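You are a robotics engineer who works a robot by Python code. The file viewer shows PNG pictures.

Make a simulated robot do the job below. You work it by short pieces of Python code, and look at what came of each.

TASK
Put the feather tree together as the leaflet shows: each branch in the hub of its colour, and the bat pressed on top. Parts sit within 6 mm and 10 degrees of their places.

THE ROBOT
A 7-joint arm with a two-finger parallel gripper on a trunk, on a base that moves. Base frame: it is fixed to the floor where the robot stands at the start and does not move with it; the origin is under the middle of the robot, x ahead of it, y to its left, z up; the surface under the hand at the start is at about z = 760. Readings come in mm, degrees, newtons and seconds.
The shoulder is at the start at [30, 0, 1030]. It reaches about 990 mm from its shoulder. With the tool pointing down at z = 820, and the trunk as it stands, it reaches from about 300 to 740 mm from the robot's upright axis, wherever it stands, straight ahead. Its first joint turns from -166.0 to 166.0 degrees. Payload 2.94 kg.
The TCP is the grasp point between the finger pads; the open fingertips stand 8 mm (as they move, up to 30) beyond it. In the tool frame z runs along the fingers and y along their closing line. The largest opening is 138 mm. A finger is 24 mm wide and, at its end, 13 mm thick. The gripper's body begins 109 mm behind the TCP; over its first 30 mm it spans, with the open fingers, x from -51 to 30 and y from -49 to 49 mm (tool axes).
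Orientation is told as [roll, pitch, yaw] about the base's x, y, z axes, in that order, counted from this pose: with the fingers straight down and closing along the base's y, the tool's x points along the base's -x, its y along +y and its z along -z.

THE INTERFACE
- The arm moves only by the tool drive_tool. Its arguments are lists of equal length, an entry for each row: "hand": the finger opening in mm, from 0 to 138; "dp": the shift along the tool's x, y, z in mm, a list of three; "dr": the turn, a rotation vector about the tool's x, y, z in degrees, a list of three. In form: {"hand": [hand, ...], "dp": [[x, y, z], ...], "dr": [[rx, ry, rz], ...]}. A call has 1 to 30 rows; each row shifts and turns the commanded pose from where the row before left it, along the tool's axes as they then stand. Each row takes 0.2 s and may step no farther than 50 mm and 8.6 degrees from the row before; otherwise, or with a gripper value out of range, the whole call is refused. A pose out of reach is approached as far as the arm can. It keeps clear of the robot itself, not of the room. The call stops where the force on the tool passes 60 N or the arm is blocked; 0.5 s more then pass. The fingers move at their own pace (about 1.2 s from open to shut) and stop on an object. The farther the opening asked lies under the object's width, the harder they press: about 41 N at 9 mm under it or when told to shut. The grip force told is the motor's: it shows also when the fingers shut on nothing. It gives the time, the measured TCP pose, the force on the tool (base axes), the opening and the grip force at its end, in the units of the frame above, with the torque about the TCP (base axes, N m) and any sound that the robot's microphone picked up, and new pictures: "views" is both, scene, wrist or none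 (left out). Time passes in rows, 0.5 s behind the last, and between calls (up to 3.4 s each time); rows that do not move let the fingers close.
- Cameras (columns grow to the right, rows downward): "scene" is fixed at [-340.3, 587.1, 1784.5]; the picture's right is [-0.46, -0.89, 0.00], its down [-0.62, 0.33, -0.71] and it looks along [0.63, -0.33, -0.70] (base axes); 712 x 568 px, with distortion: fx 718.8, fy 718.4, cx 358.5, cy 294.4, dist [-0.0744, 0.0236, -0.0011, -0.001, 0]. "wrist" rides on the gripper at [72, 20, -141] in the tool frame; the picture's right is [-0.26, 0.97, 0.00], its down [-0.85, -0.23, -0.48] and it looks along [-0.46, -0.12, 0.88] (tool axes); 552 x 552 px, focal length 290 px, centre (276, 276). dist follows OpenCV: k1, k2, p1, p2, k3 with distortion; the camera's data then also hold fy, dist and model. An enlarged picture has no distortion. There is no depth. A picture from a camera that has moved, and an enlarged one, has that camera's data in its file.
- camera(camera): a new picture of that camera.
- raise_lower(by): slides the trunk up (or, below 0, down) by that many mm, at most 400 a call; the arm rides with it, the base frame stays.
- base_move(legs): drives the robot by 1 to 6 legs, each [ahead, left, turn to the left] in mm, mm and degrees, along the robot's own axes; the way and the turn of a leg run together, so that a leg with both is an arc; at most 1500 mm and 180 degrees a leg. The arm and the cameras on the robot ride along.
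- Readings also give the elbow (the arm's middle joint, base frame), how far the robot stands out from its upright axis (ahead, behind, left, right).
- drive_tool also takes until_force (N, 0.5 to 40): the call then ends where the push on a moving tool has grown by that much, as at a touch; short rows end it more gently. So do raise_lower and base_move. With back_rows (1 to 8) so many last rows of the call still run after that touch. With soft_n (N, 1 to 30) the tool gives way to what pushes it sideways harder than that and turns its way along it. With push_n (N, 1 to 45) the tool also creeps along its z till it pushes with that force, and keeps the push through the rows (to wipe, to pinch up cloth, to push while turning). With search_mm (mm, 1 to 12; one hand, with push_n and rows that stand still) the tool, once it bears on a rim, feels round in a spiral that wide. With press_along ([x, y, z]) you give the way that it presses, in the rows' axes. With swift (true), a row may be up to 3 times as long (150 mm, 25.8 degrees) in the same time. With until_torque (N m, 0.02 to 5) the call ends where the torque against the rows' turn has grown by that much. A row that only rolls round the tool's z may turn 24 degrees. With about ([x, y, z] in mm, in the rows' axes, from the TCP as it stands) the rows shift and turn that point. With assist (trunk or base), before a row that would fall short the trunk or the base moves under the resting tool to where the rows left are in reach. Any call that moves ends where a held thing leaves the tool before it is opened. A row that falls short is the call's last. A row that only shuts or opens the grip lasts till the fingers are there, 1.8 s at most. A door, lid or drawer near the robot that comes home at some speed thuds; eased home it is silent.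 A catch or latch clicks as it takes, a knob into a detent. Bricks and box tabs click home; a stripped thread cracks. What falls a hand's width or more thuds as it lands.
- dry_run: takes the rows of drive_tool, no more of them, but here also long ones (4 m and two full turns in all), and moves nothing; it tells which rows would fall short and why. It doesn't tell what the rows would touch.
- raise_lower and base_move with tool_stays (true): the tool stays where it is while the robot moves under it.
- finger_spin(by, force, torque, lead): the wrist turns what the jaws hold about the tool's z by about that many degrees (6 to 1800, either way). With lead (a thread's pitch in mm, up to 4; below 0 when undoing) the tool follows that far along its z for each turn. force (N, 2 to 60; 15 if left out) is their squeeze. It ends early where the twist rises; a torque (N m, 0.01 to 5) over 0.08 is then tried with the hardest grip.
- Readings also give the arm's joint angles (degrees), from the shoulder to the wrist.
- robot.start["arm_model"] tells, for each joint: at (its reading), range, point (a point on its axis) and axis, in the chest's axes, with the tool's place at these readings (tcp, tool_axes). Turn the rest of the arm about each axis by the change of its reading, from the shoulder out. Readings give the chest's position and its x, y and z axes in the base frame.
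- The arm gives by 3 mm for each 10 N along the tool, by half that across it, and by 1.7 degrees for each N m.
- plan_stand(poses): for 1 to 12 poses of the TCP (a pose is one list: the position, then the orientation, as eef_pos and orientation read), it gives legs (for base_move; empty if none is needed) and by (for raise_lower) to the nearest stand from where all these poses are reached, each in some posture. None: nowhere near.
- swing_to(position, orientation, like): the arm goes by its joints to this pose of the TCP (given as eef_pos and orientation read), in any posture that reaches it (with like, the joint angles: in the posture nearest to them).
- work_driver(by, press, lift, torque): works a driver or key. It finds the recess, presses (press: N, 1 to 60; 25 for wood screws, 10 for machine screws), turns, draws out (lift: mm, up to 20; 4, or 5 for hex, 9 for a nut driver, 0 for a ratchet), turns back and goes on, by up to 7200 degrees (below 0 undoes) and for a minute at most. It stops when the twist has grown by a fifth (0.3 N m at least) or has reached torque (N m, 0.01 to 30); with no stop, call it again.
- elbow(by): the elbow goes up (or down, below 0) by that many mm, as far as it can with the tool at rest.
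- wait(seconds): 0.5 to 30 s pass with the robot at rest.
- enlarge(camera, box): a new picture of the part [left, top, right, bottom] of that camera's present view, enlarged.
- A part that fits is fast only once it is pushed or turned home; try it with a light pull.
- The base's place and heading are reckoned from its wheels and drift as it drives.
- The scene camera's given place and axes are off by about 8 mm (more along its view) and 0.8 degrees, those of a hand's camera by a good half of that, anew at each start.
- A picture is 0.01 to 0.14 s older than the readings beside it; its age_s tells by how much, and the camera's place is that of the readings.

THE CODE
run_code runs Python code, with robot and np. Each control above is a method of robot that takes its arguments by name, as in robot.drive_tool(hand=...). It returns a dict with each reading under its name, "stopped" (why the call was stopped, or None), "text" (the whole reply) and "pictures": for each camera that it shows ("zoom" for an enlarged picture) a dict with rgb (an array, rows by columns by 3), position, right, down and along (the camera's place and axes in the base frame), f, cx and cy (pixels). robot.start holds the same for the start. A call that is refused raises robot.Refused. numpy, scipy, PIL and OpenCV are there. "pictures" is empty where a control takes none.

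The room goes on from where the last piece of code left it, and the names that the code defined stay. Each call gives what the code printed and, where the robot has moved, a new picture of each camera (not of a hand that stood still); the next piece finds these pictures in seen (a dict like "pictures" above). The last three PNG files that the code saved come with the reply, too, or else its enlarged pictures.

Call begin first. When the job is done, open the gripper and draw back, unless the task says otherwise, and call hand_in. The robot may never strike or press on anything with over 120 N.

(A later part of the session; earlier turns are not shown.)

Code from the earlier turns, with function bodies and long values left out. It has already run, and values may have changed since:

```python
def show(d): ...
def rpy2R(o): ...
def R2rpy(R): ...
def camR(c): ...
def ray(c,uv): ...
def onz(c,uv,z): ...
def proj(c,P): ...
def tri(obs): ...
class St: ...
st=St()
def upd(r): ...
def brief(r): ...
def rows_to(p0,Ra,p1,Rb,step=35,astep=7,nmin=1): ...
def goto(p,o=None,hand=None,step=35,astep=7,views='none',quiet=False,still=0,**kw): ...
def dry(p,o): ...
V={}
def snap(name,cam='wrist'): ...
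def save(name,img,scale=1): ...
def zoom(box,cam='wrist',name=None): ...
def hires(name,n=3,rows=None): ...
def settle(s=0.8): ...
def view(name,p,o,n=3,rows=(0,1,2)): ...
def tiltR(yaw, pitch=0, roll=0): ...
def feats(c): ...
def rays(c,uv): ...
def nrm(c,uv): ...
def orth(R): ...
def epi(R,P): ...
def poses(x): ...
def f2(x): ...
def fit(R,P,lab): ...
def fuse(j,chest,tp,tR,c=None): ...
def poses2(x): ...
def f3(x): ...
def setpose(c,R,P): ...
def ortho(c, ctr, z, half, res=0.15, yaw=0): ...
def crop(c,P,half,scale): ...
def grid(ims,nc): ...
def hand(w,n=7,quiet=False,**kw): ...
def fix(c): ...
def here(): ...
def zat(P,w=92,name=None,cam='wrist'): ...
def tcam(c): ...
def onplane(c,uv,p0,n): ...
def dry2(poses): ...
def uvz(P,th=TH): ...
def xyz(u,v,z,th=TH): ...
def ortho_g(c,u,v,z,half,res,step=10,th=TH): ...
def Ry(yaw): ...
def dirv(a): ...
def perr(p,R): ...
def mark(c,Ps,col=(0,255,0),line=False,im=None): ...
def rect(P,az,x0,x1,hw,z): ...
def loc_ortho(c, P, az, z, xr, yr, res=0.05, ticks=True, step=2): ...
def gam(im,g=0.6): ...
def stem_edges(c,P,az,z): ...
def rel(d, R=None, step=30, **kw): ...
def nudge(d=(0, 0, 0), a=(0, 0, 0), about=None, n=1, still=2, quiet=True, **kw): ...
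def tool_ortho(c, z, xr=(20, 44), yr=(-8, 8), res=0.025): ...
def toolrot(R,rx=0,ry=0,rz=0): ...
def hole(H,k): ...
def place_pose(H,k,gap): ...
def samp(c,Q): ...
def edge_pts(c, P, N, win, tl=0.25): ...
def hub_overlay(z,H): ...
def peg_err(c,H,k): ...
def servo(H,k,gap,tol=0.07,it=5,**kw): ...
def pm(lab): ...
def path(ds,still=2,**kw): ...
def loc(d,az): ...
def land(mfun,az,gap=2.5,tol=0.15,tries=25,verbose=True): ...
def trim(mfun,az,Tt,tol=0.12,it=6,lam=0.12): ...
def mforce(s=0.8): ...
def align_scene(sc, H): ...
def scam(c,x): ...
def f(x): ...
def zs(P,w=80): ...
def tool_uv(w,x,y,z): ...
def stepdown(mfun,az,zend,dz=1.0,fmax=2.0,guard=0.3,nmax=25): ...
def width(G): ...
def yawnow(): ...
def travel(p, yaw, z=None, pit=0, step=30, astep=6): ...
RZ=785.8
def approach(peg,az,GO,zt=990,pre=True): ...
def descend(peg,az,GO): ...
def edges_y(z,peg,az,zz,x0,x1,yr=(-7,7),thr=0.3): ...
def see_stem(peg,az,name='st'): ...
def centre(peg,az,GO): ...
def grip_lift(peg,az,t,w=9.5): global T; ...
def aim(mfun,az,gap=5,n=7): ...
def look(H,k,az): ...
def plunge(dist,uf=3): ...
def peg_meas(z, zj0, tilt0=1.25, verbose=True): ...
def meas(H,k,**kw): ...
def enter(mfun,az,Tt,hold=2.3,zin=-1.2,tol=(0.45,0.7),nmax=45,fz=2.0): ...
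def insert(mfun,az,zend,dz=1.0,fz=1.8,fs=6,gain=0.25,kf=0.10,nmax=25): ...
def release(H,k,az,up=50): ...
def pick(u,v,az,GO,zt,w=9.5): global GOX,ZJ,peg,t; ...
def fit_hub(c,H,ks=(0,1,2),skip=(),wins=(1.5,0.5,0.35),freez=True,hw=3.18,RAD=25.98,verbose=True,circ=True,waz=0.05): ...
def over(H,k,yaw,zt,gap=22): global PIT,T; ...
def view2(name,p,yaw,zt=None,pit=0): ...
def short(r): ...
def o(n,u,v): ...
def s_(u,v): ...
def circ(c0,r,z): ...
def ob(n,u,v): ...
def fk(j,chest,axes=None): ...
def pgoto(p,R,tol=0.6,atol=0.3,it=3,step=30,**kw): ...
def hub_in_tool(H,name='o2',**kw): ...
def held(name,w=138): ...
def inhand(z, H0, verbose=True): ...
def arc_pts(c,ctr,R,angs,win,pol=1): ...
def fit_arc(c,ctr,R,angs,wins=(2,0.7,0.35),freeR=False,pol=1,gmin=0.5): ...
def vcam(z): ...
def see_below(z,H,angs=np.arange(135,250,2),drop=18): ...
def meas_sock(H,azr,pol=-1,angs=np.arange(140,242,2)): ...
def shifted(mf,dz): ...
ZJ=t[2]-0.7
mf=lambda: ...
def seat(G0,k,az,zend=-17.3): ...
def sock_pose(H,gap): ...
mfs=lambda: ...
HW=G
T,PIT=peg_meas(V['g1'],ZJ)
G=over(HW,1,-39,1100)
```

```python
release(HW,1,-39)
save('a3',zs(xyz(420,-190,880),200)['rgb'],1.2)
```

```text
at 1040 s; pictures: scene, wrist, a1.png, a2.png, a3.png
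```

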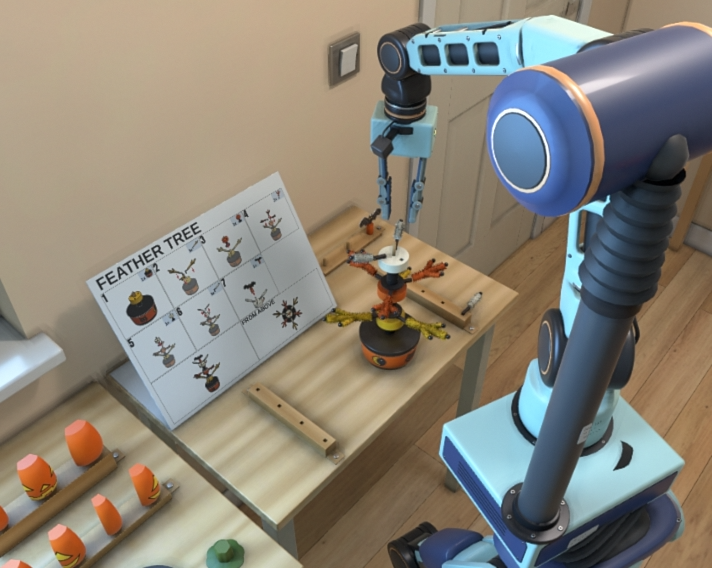

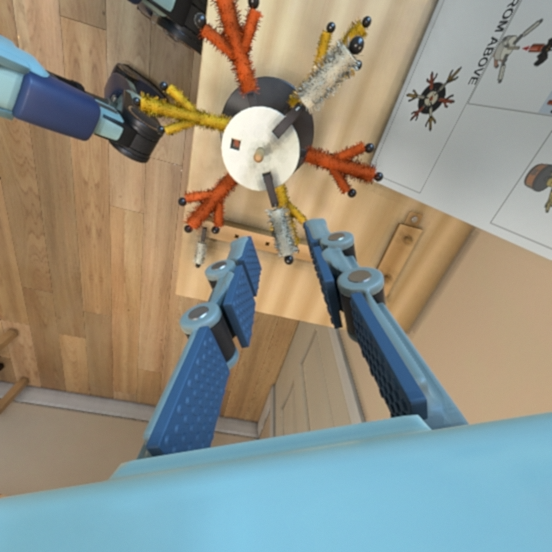

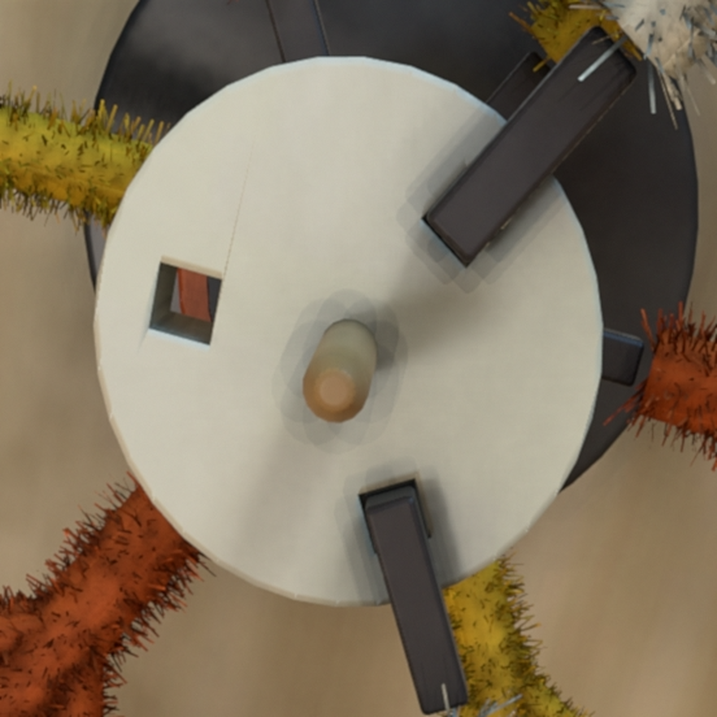

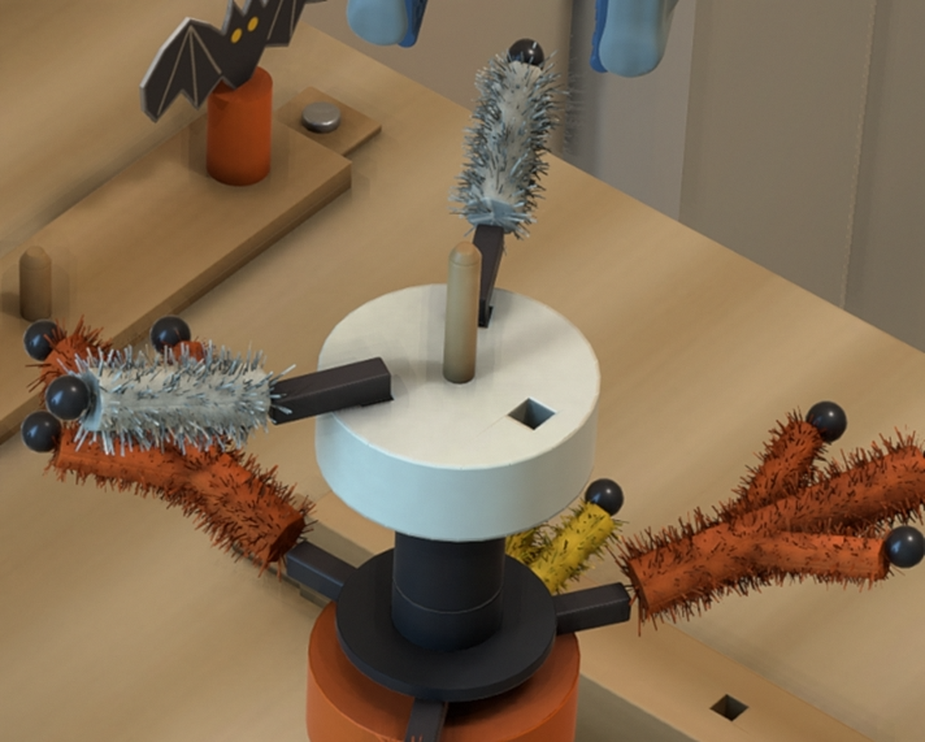

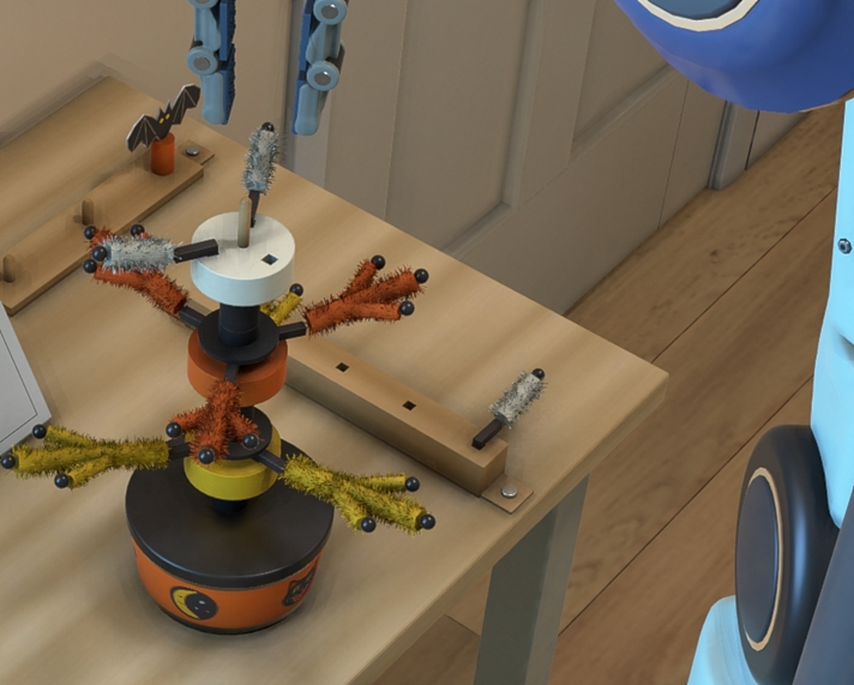

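```python
az=-69.1; GO=41
peg=xyz(397,-226,RZ)
travel([*(peg+dirv(az)*GO)[:2],960],az,z=1100)
zA=zat(xyz(408,-163,957),150,'otip'); save('a1',mark(zA,[xyz(408,-163,957)]) if False else zA['rgb'])
print(proj(zA,xyz(408,-163,957)))
r=goto([*(peg+dirv(az)*GO)[:2],852],Ry(az),step=10,until_force=4,quiet=True); print(r['stopped']); settle()
peg,t=see_stem(peg,az); print(uvz(peg), uvz(st.p))
save('a2',zs(xyz(408,-190,930),130)['rgb'],1.2)
```

```text
pgoto it 0 err [-0.97 -1.32 -0.08] [-0.07  0.   -0.09] F [-1.1, 0.0, 0.1] j [44.1, 14.7, 29.0, 117.7, -9.2, 49.8, 59.1]
[[277.43  83.9 ]]
None
hole back -2.61 sides 4.19 -2.19 hole in tool [38.43  1.06 67.73]
[ 398.   -226.59  785.8 ] [ 396.86 -265.11  853.48]
at 1052 s; pictures: scene, wrist, a1.png, a2.png
```

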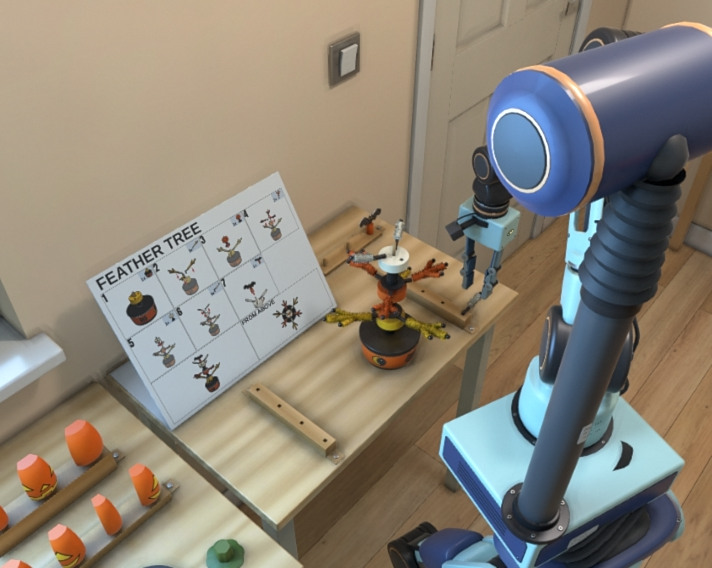

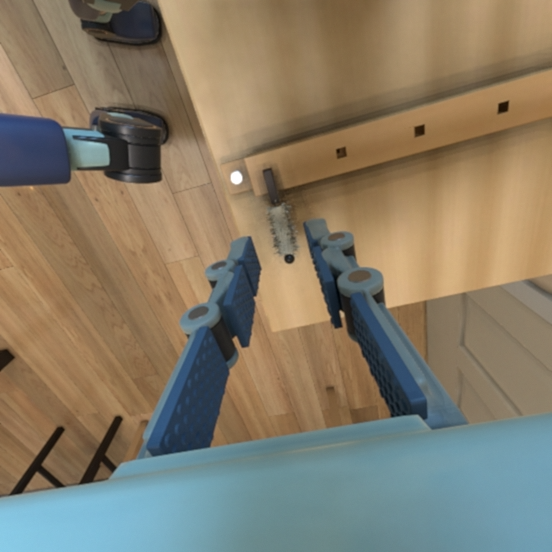

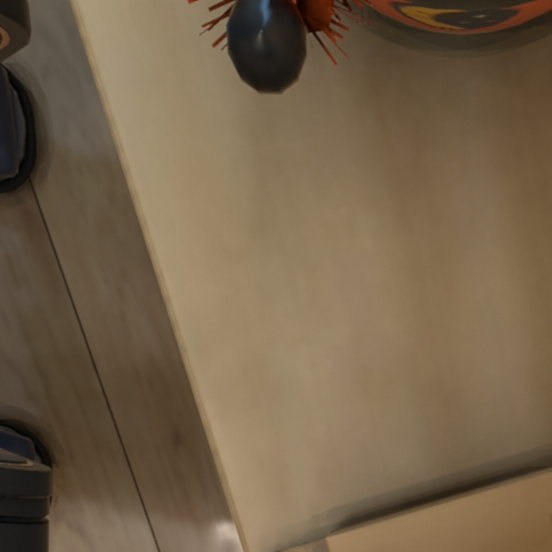

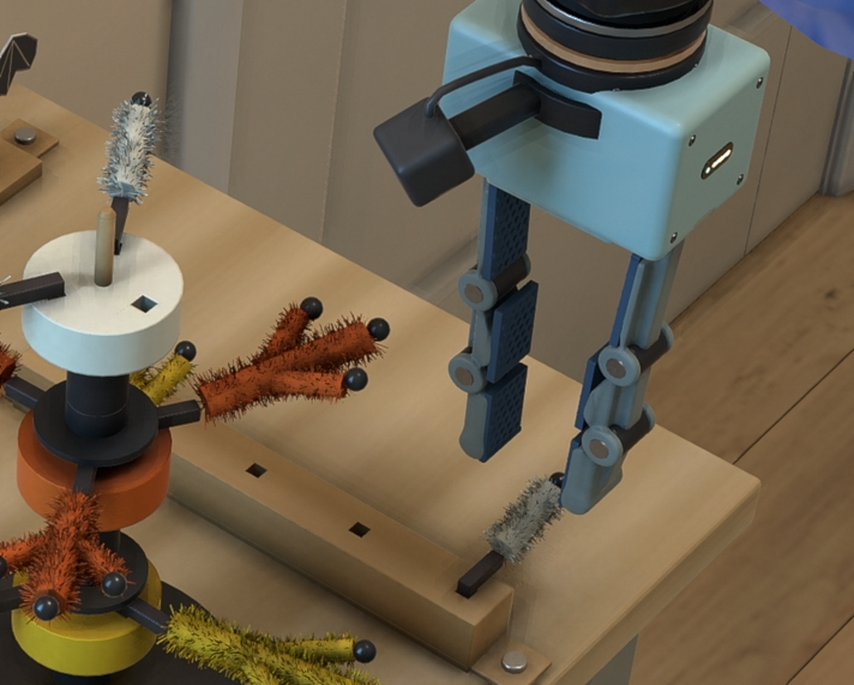

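```python
P0=5.0; Rp=toolrot(Ry(az),ry=P0); Hh=38.0
print('camera corner',uvz(np.array([*(peg+dirv(az)*Hh)[:2],806.5])+Rp@[95,15,-152]))
tg=np.array([*(peg+dirv(az)*Hh)[:2],806.5])
pgoto(tg+[0,0,45],Rp,it=1,step=10)
peg,t=see_stem(peg,az); tg=np.array([*(peg+dirv(az)*Hh)[:2],806.5])
r=goto(tg+[0,0,20],Rp,step=5,until_force=3,quiet=True); print(r['stopped']); settle()
peg,t=see_stem(peg,az); print(uvz(st.p))
save('a2',zs(xyz(408,-190,900),130)['rgb'],1.2)
```

```text
camera corner [ 413.07 -183.23  966.2 ]
pgoto it 0 err [-0.28  0.78 -0.19] [ 0.21  0.06 -0.13] F [0.8, 0.4, -0.1] j [43.3, 29.6, 26.6, 119.5, -15.1, 37.7, 61.9]
hole back -2.63 sides 2.97 -3.43 hole in tool [32.64 -0.11 68.85]
None
hole back -3.15 sides 3.19 -3.21 hole in tool [34.46 -0.79 42.87]
[ 398.55 -265.12  825.65]
at 1056 s; pictures: scene, wrist, a2.png
```

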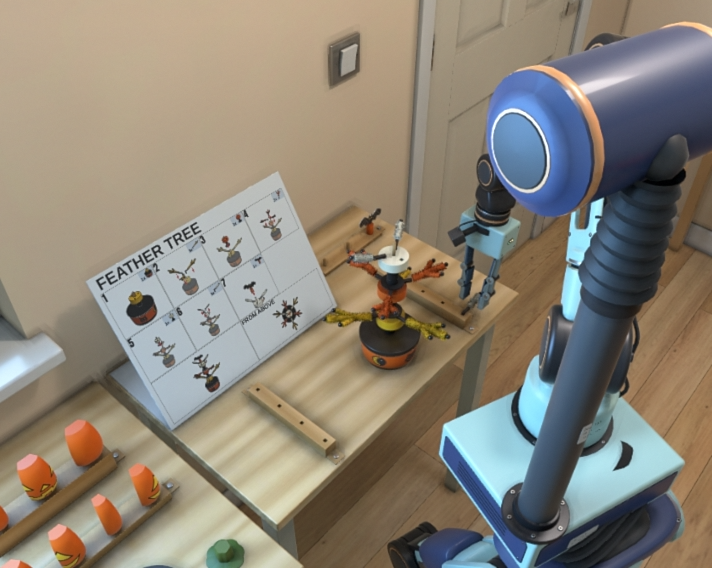

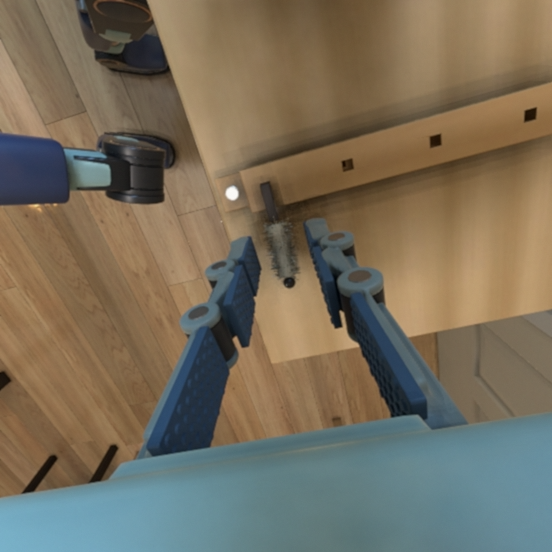

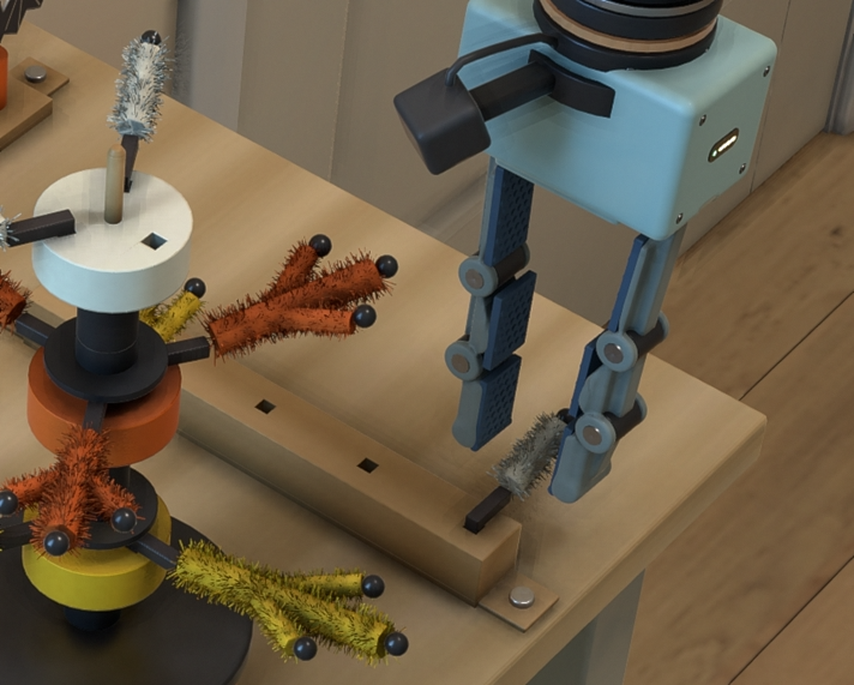

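```python
tg=np.array([*(peg+dirv(az)*Hh)[:2],807.0])
r=goto(tg,Rp,step=4,until_force=3,quiet=True); print(r['stopped']); settle()
assert not r['stopped']
peg,t=centre(peg,az,35.8); print(t, uvz(st.p), st.last['orientation'], mforce())
save('a2',zs(xyz(408,-190,900),130)['rgb'],1.2)
```

```text
None
hole back -3.03 sides 3.41 -3.01 hole in tool [35.63  0.44 24.73]
hole back -3.21 sides 3.21 -3.17 hole in tool [35.64  0.44 24.73]
hole back -3.77 sides 3.37 -3.03 hole in tool [36.43 -0.21 24.53]
[36.43 -0.21 24.53] [ 398.18 -265.29  806.96] [-0.4, 5.2, -69.5] [-0.33  0.02  0.07]
at 1061 s; pictures: scene, wrist, a2.png
```

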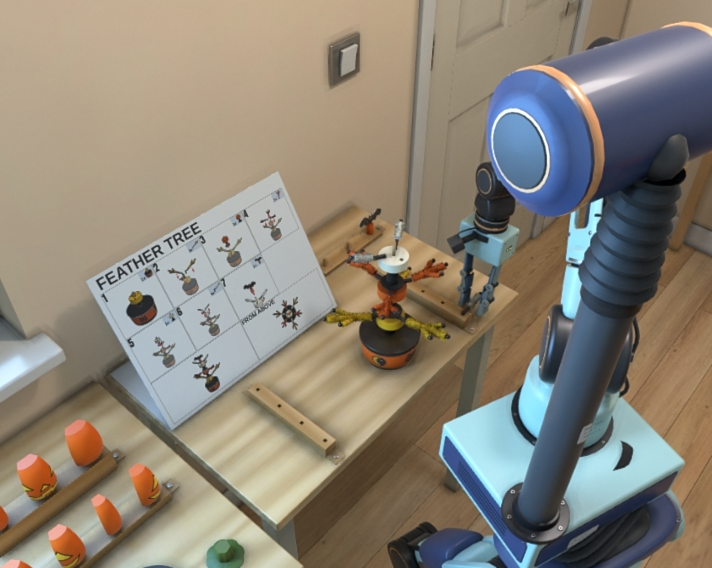

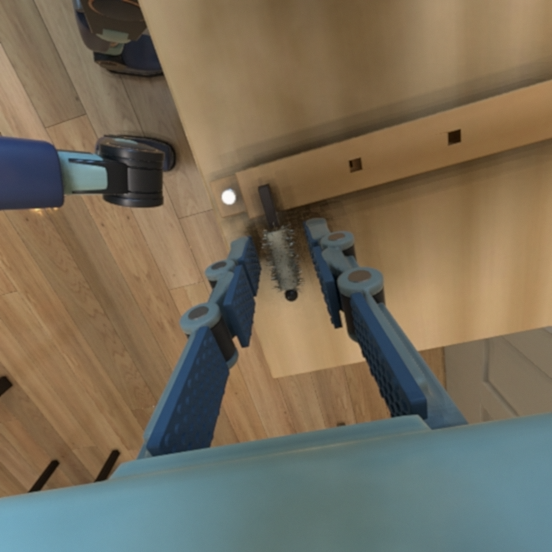

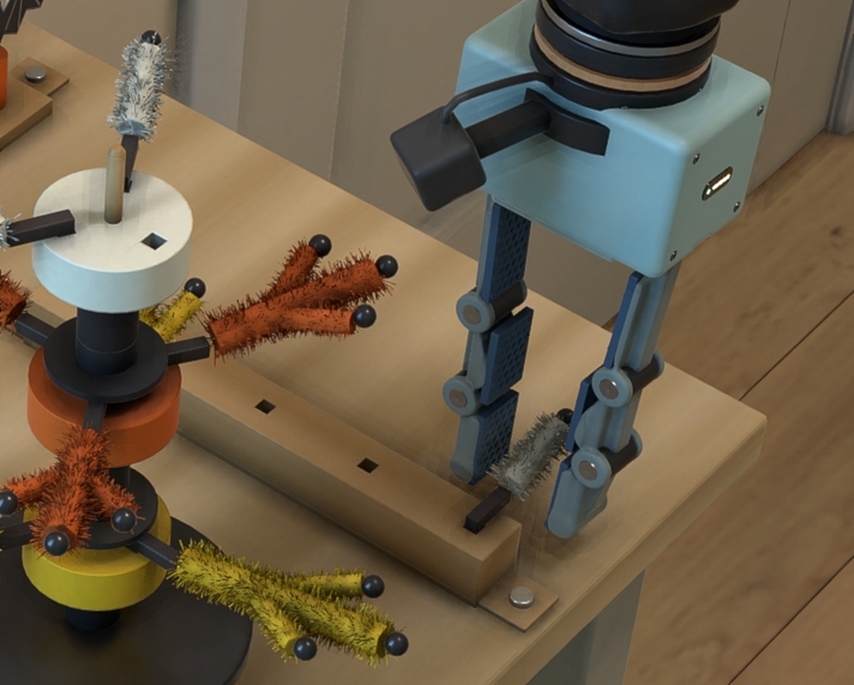

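```python
GOX=t[0]; ZJ=t[2]-0.7-0.26
grip_lift(peg,az,t,10.0)
peg_meas.__defaults__=(1.25-5.2,True)
T,PIT=peg_meas(V['g1'],ZJ); print(T,PIT)
```

```text
open 11.1 gf 3.6 F [-0.2, 0.17, -0.23]
t 1067.3 pos [467.4, -104.2, 827.4] ori [-0.3, 5.1, -69.5] F [0.2, -0.2, 0.1] T [-0.01, 0.05, -0.02] open 11.1 gf 3.3 stopped None
   > joints allow a turn about the tool's z of: [180.0, -280.0]
T [36.6  -0.21 38.83] open 11.1 gf 3.2
peg: joint 39.90 tip 41.46 ylo -2.80 -> tilt -3.73 [35.41 -0.07 38.43]
[35.41 -0.07 38.43] 3.7299328142418293
at 1069 s; pictures: scene, wrist, a1.png, a2.png, a3.png
```

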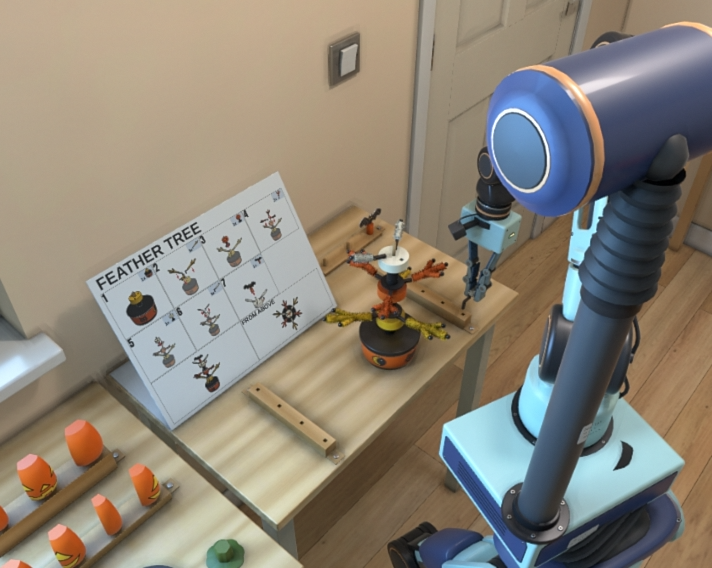

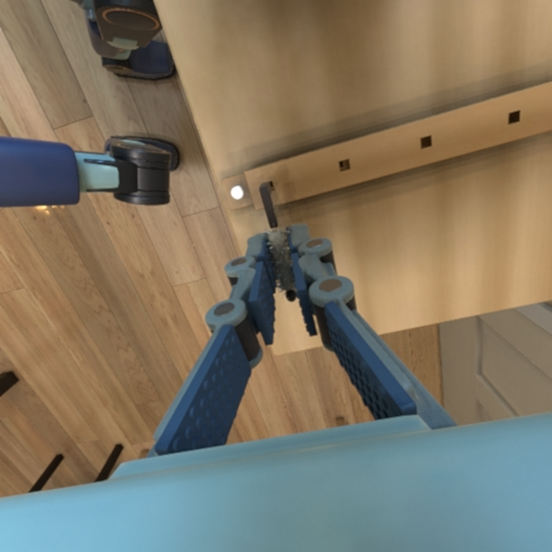

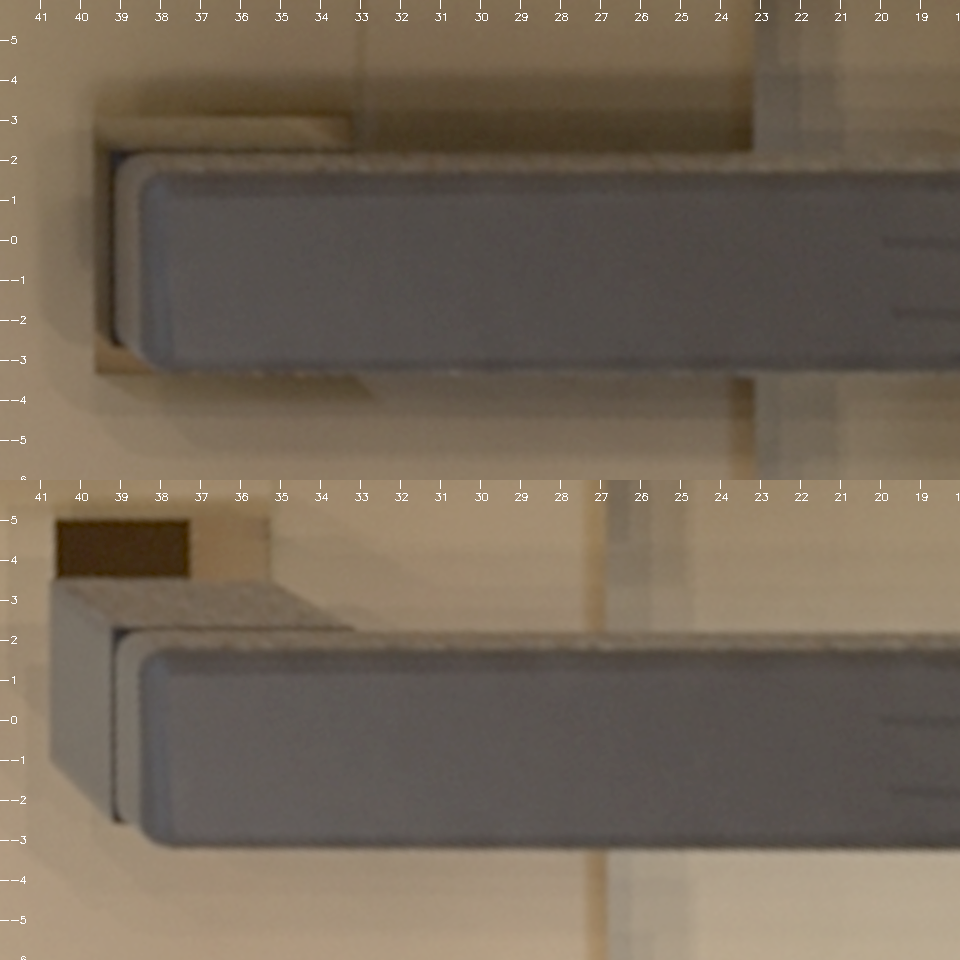

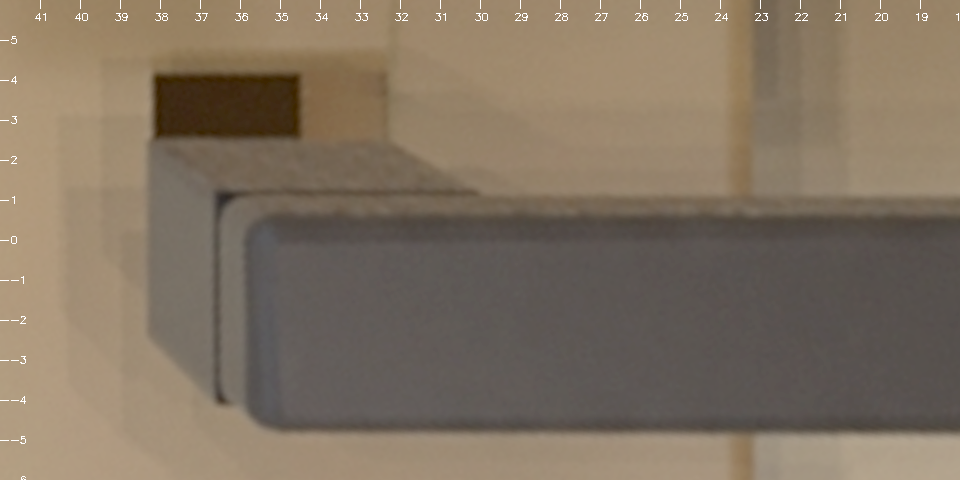

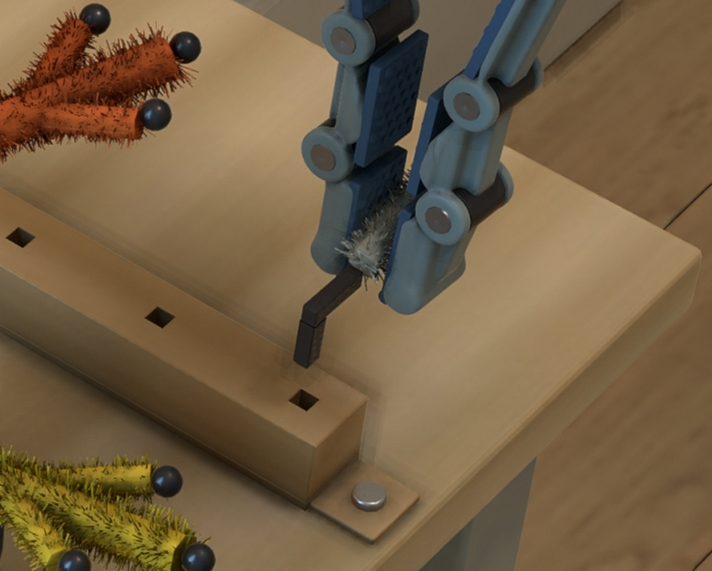

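```python
p,R=place_pose(HW,0,22); print(p, uvz(p))
p2,_=place_pose(HW,0,-17)
print(dry2([([st.p[0],st.p[1],1100],[0,PIT,-69.5]),([p[0],p[1],1100],[0,PIT,-159]),(p,[0,PIT,-159]),(p2,[0,PIT,-159])]))
```

```text
[ 403.79   78.73 1064.15] [ 405.18  -71.21 1064.15]
every row is in reach
None
at 1069 s; pictures: scene, wrist
```

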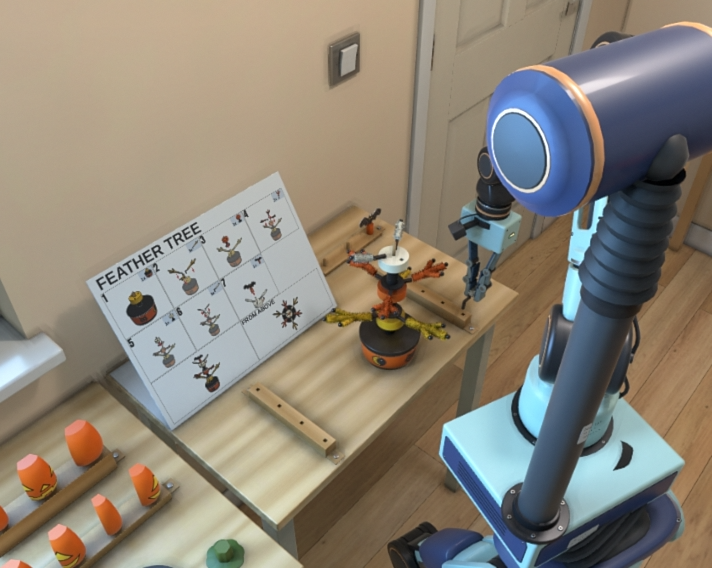

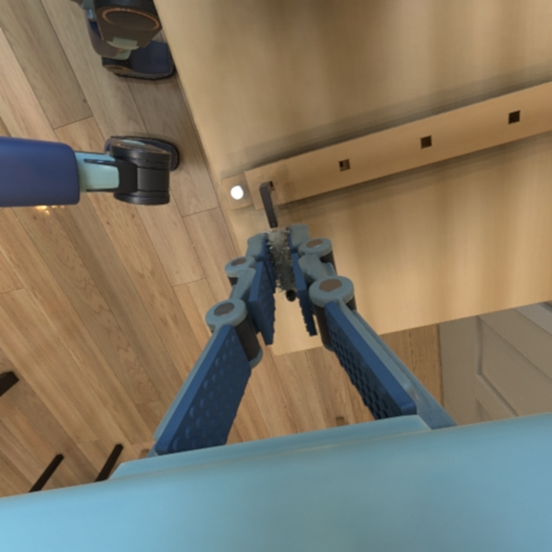

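```python
KS=(0,)
G=over(HW,0,-159,1100); print(G,T,PIT)
```

```text
pgoto it 0 err [ 1.55  0.94 -1.  ] [0.22 0.32 0.05] F [-0.2, -0.3, -0.5] j [85.6, -47.1, 60.7, 123.3, 43.1, 83.5, 120.1]
pgoto it 0 err [-0.76 -0.32  0.48] [ 0.06 -0.16 -0.02] F [0.0, -0.1, 0.3] j [86.5, -46.9, 63.0, 124.2, 44.0, 81.9, 120.0]
peg: joint 39.88 tip 42.48 ylo -2.76 -> tilt 0.51 [36.99  0.26 35.73]
hub [ 454.31   98.3  1004.94] 200.84 med 0.017
  to hole (along,left,z) [  2.79  -0.45 -25.36] rot [-1.46  3.81 -0.16]
open 11.1 gf 3.1
{'c': array([ 454.31,   98.3 , 1004.94]), 'az': np.float64(200.84238997833128), 'med': np.float64(0.017151239915785835)} [36.99  0.26 35.73] -0.5138291840414235
at 1081 s; pictures: scene, wrist, a2.png, a1.png
```

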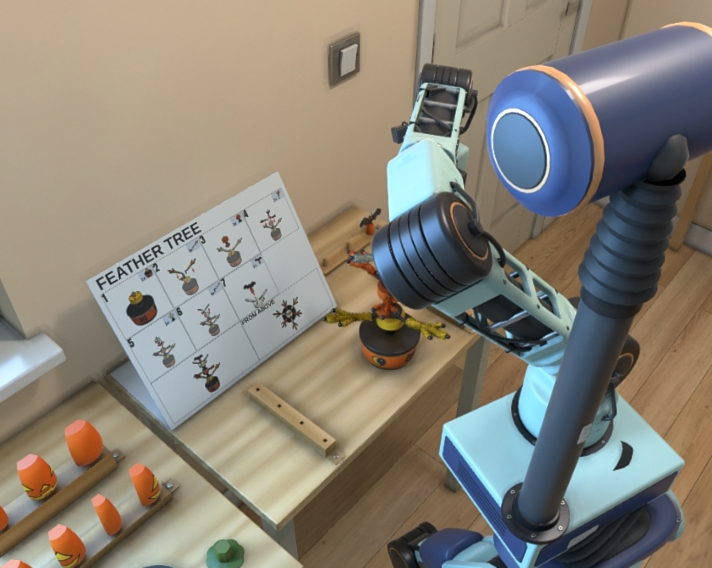

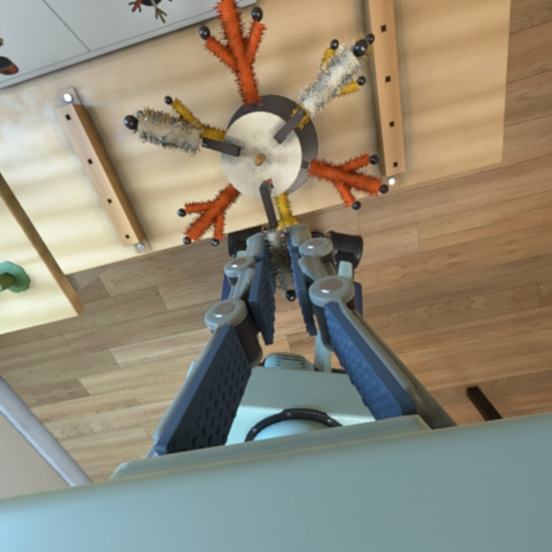

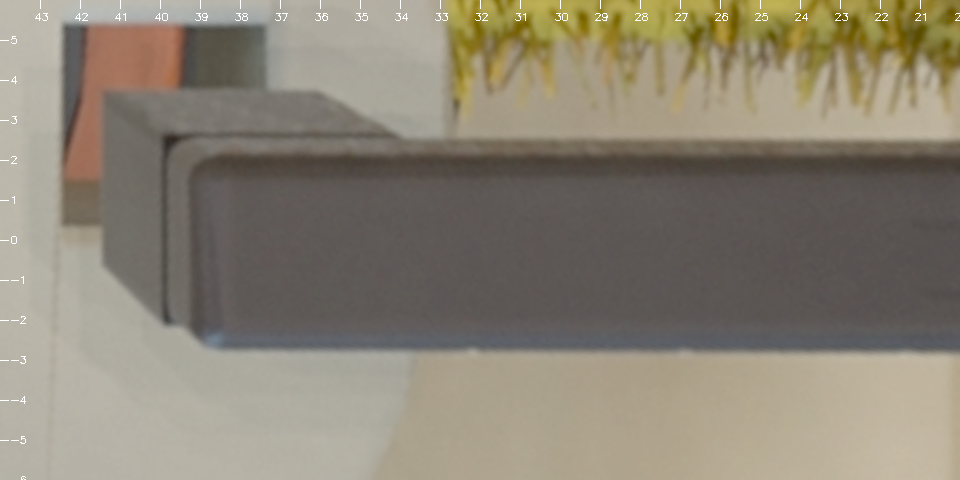

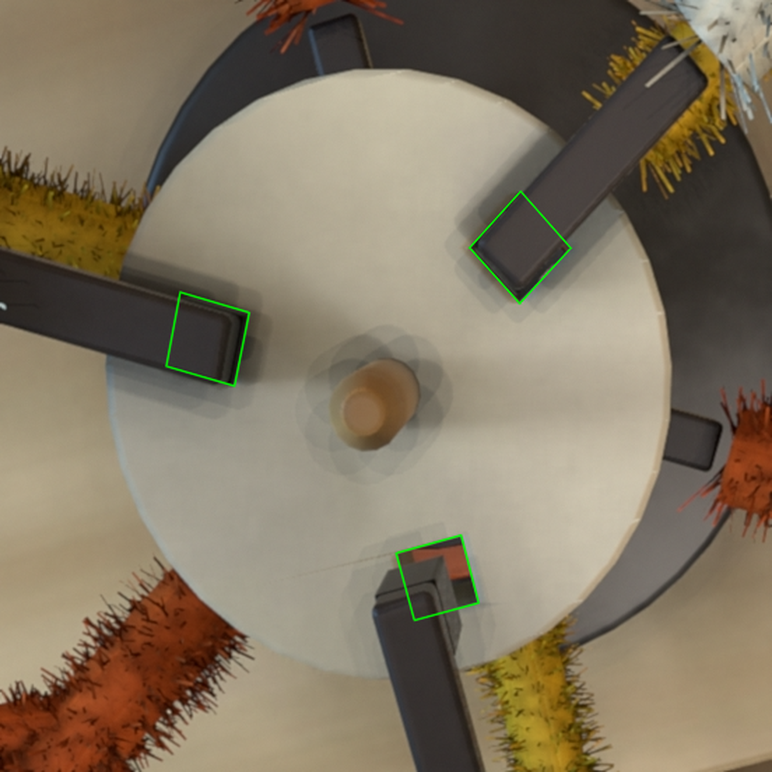

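```python
T=np.array([35.41,-0.03,38.43]); PIT=3.73
print(st.last['text'])
print(uvz(st.last['elbow']) if 'elbow' in st.last else st.last.keys())
d,a,G1=meas(G,0,ks=KS,waz=0.15); print(loc(d,-159),loc(a,-159),G1)
```

```text
time: 1081.3
eef_pos: [403.8, 80.2, 1062.5]
orientation: [0.0, 3.6, -159.0]
contact_force: [0.0, -0.1, 0.3]
mean force: [-0.15, -0.08, 0.31]
wrist_torque: [-0.01, 0.02, -0.01]
opening: 11.1
gripper_force: 3.1
joint angles: [86.5, -46.9, 63.0, 124.2, 44.0, 81.9, 120.0]
elbow: [101.0, 276.6, 1347.8]
trunk travel left (down, up): [-311.0, 143.0]
robot x, y, heading: [58.4, 21.4, -0.0]
stands out: [436.0, 283.0, 330.0, 283.0]
chest position: [56.1, 21.2, 1089.8]
chest axes: [[1.0, 0.0003, 0.0], [-0.0003, 1.0, 0.0], [0.0, 0.0, 1.0]]
[ 193.42  222.03 1347.8 ]
[-1.39  0.16 22.53] [-0.   -0.17  0.14] {'c': array([ 454.29,   98.31, 1004.98]), 'az': np.float64(200.85871908398926), 'med': np.float64(0.01591741730028546)}
at 1081 s; pictures: 2709_zoom.png
```

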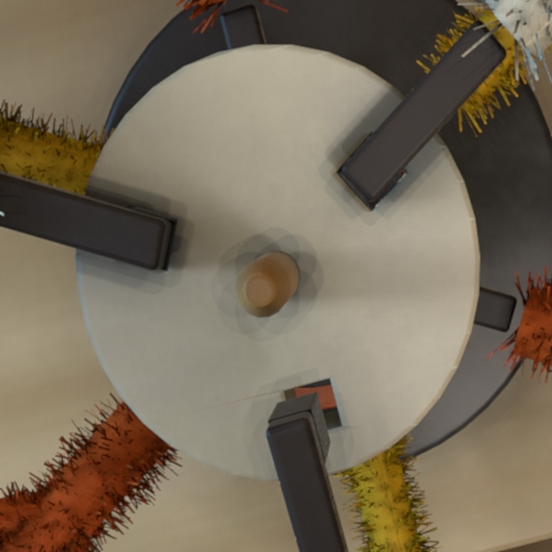

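```python
res=seat(G1,0,-159)
```

```text
e [-1.4   0.18 22.57] rot [-0.   -0.17  0.15] F [-0.17  0.04 -0.22]
  e [-0.81 -0.3  15.55] rot [-0.03 -0.17  0.13] F [-0.42 -0.34  0.27]
  e [-0.2   0.22 10.66] rot [-0.05 -0.14  0.11] F [ 0.31 -0.27 -0.03]
  e [ 0.2  -0.58  3.68] rot [-0.02 -0.14  0.13] F [-0.03 -0.2  -0.11]
  e [ 0.2  -0.59  2.68] rot [-0.03 -0.18  0.09] F [ 0.28 -0.02 -0.03]
  e [-0.13 -0.17  1.05] rot [-0.03 -0.13  0.09] F [-0.2  -0.27 -0.31]
  e [0.14 0.24 0.4 ] rot [-0.02 -0.14  0.04] F [-0.23  0.06 -0.32]
  e [ 0.14  0.27 -0.62] rot [ 0.   -0.16  0.09] F [-0.14 -0.   -0.22]
  e [ 0.14  0.27 -1.64] rot [ 0.01 -0.19  0.08] F [0.02 0.22 0.1 ]
('in', array([ 0.14,  0.27, -1.64]))
  down [ 0.13  0.24 -3.29] rot [-0.04 -0.17  0.06] F [ 0.21  0.33 -0.37] gf 3.6
  down [-0.34  0.35 -4.3 ] rot [ 0.   -0.13  0.22] F [ 0.03 -0.03 -0.22] gf 3.6
  down [ 0.13 -0.76 -5.35] rot [-0.04 -0.16  0.27] F [-0.05  0.09 -0.32] gf 3.4
  down [ 0.11 -0.76 -6.37] rot [-0.03 -0.15  0.42] F [0.   0.17 0.05] gf 3.5
  down [-1.15 -0.23 -6.39] rot [-0.04 -0.14  0.42] F [-0.05  0.38 -0.12] gf 3.5
  down [-0.8  -0.4  -7.46] rot [-0.02 -0.11  0.45] F [ 0.33  0.08 -0.15] gf 3.4
  down [ 0.11  0.41 -8.4 ] rot [ 0.02 -0.17  0.52] F [ 0.05 -0.07 -0.13] gf 3.6
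  down [ 0.12  0.42 -9.44] rot [-0.02 -0.17  0.56] F [-0.04 -0.17 -0.14] gf 2.8
  down [ -0.09   0.03 -11.41] rot [-0.05 -0.18  0.62] F [-0.1   0.05 -0.06] gf 3.3
  down [ -0.09   0.03 -11.41] rot [-0.05 -0.17  0.62] F [0.49 0.23 0.32] gf 3.8
  down [  0.06  -0.36 -13.47] rot [ 0.   -0.14  0.58] F [ 0.04 -0.    0.24] gf 3.4
  down [  0.03   0.12 -14.13] rot [ 0.02 -0.14  0.56] F [-0.15  0.06  0.03] gf 3.6
  down [  0.12   0.85 -14.07] rot [ 0.02 -0.16  0.61] F [-0.31  0.25 -0.2 ] gf 3.4
  down [  0.11   0.82 -14.87] rot [-0.01 -0.1   0.66] F [-0.25 -0.    0.12] gf 3.5
  down [  0.08   0.84 -15.06] rot [-0.02  0.    0.66] F [0.49 0.12 2.3 ] gf 3.4
('force', array([  0.08,   0.84, -15.06]))
at [  0.1    0.65 -15.24] rot [ 0.01 -0.04  0.02] F [ 0.37 -0.    2.51] open 11.1 3.1
at 1111 s; pictures: scene, wrist, a1.png, a2.png
```

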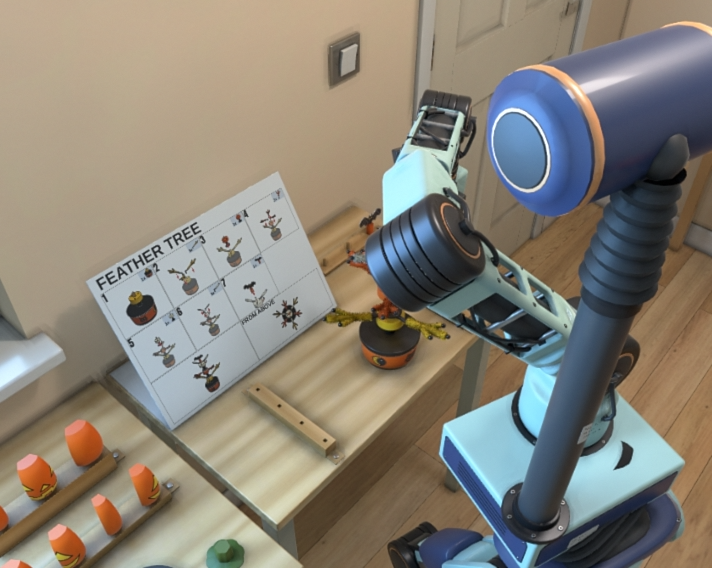

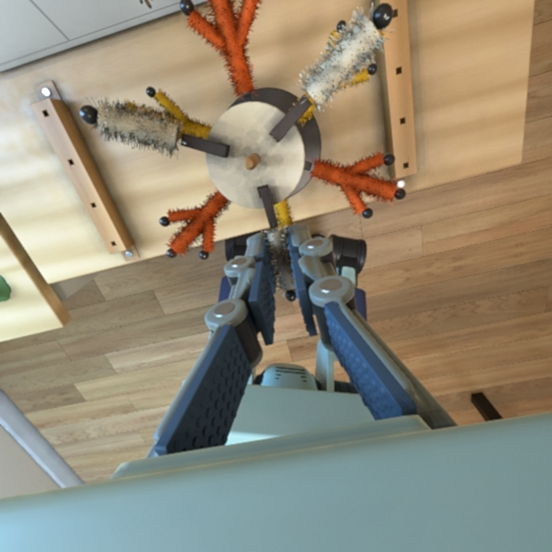

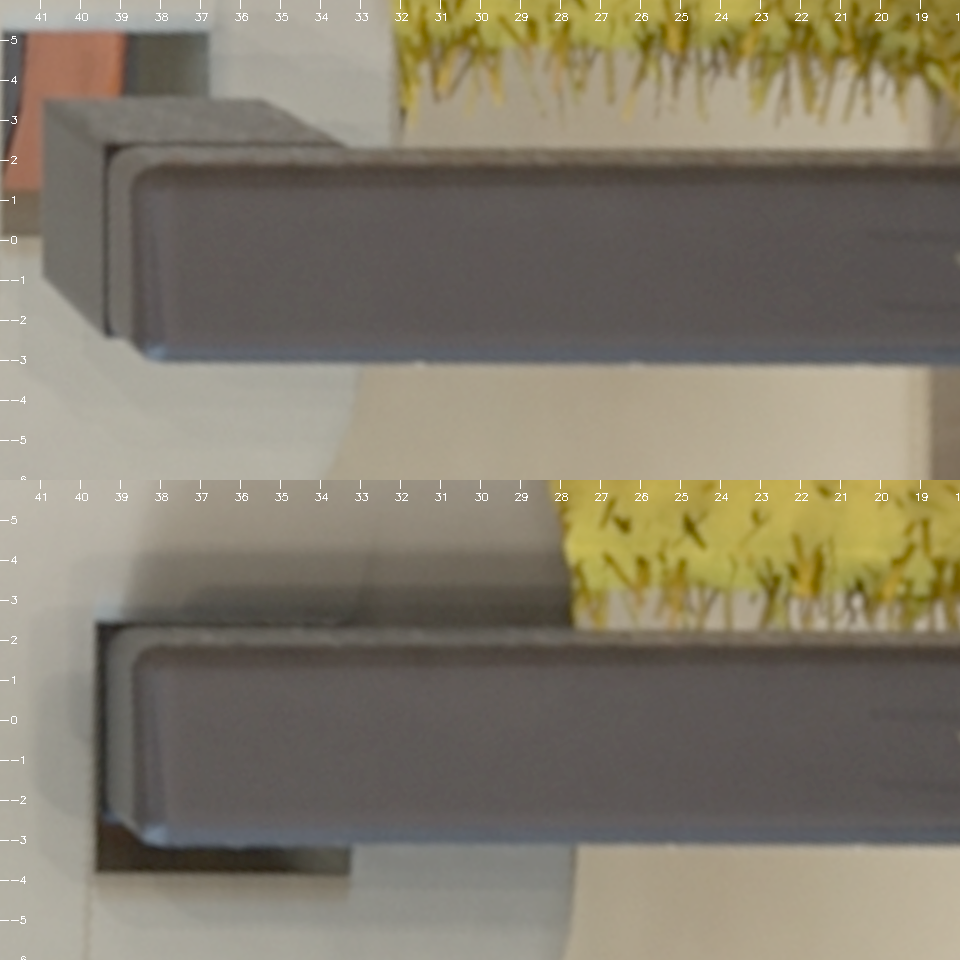

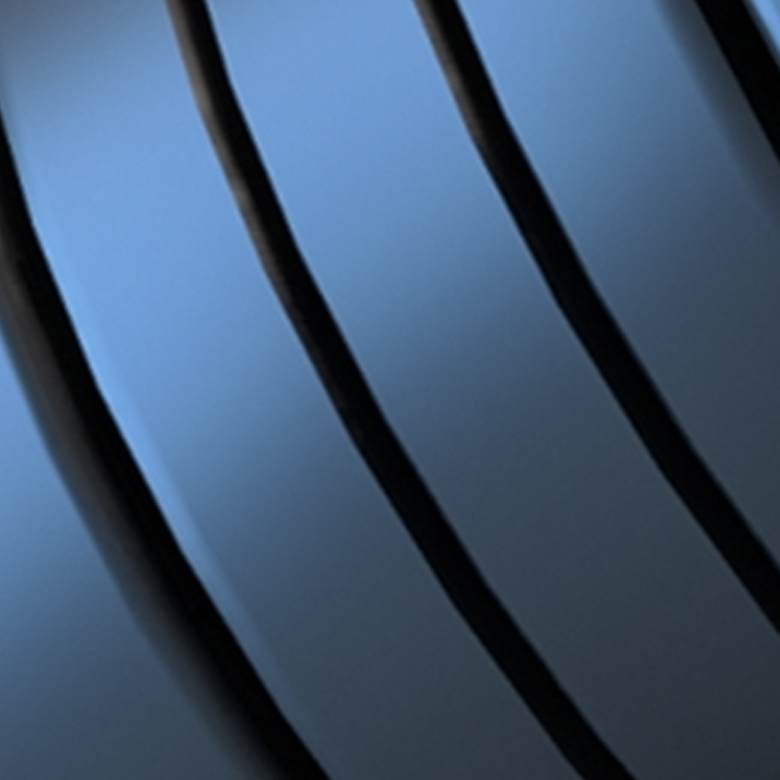

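```python
release(HW,0,-159)
print(st.last['joint angles'])
BAT=xyz(717.8,-317.6,767.8)
for yaw in (-69.1,110.9,20.9):
    print(yaw); dry2([([st.p[0],st.p[1],1110],[0,0,-159]),(xyz(600,-300,1110),[0,0,-69.1]),(xyz(600,-300,950),[0,0,(yaw-69.1)/2]),(xyz(717.8,-317.6,880),[0,0,yaw]),(xyz(717.8,-317.6,800),[0,0,yaw])])
```

```text
[86.1, -47.1, 61.4, 123.2, 43.5, 83.6, 120.2]
-69.1
would fall short: row 7, 8 (row 7: joint 1, 2 at its end (1 is at the shoulder); short by 22.0 mm and 0.0 degrees; another posture of the arm reaches the last pose; with assist the robot looks for a place from which the rows are in reach)
110.9
would fall short: row 13, 14 (row 13: joint 1, 2 at its end (1 is at the shoulder); short by 22.0 mm and 14.0 degrees; another posture of the arm reaches the last pose; with assist the robot looks for a place from which the rows are in reach)
20.9
would fall short: row 9, 10 (row 9: joint 1, 2 at its end (1 is at the shoulder); short by 21.0 mm and 7.0 degrees; another posture of the arm reaches the last pose; with assist the robot looks for a place from which the rows are in reach)
at 1117 s; pictures: scene, wrist, a1.png, a2.png
```

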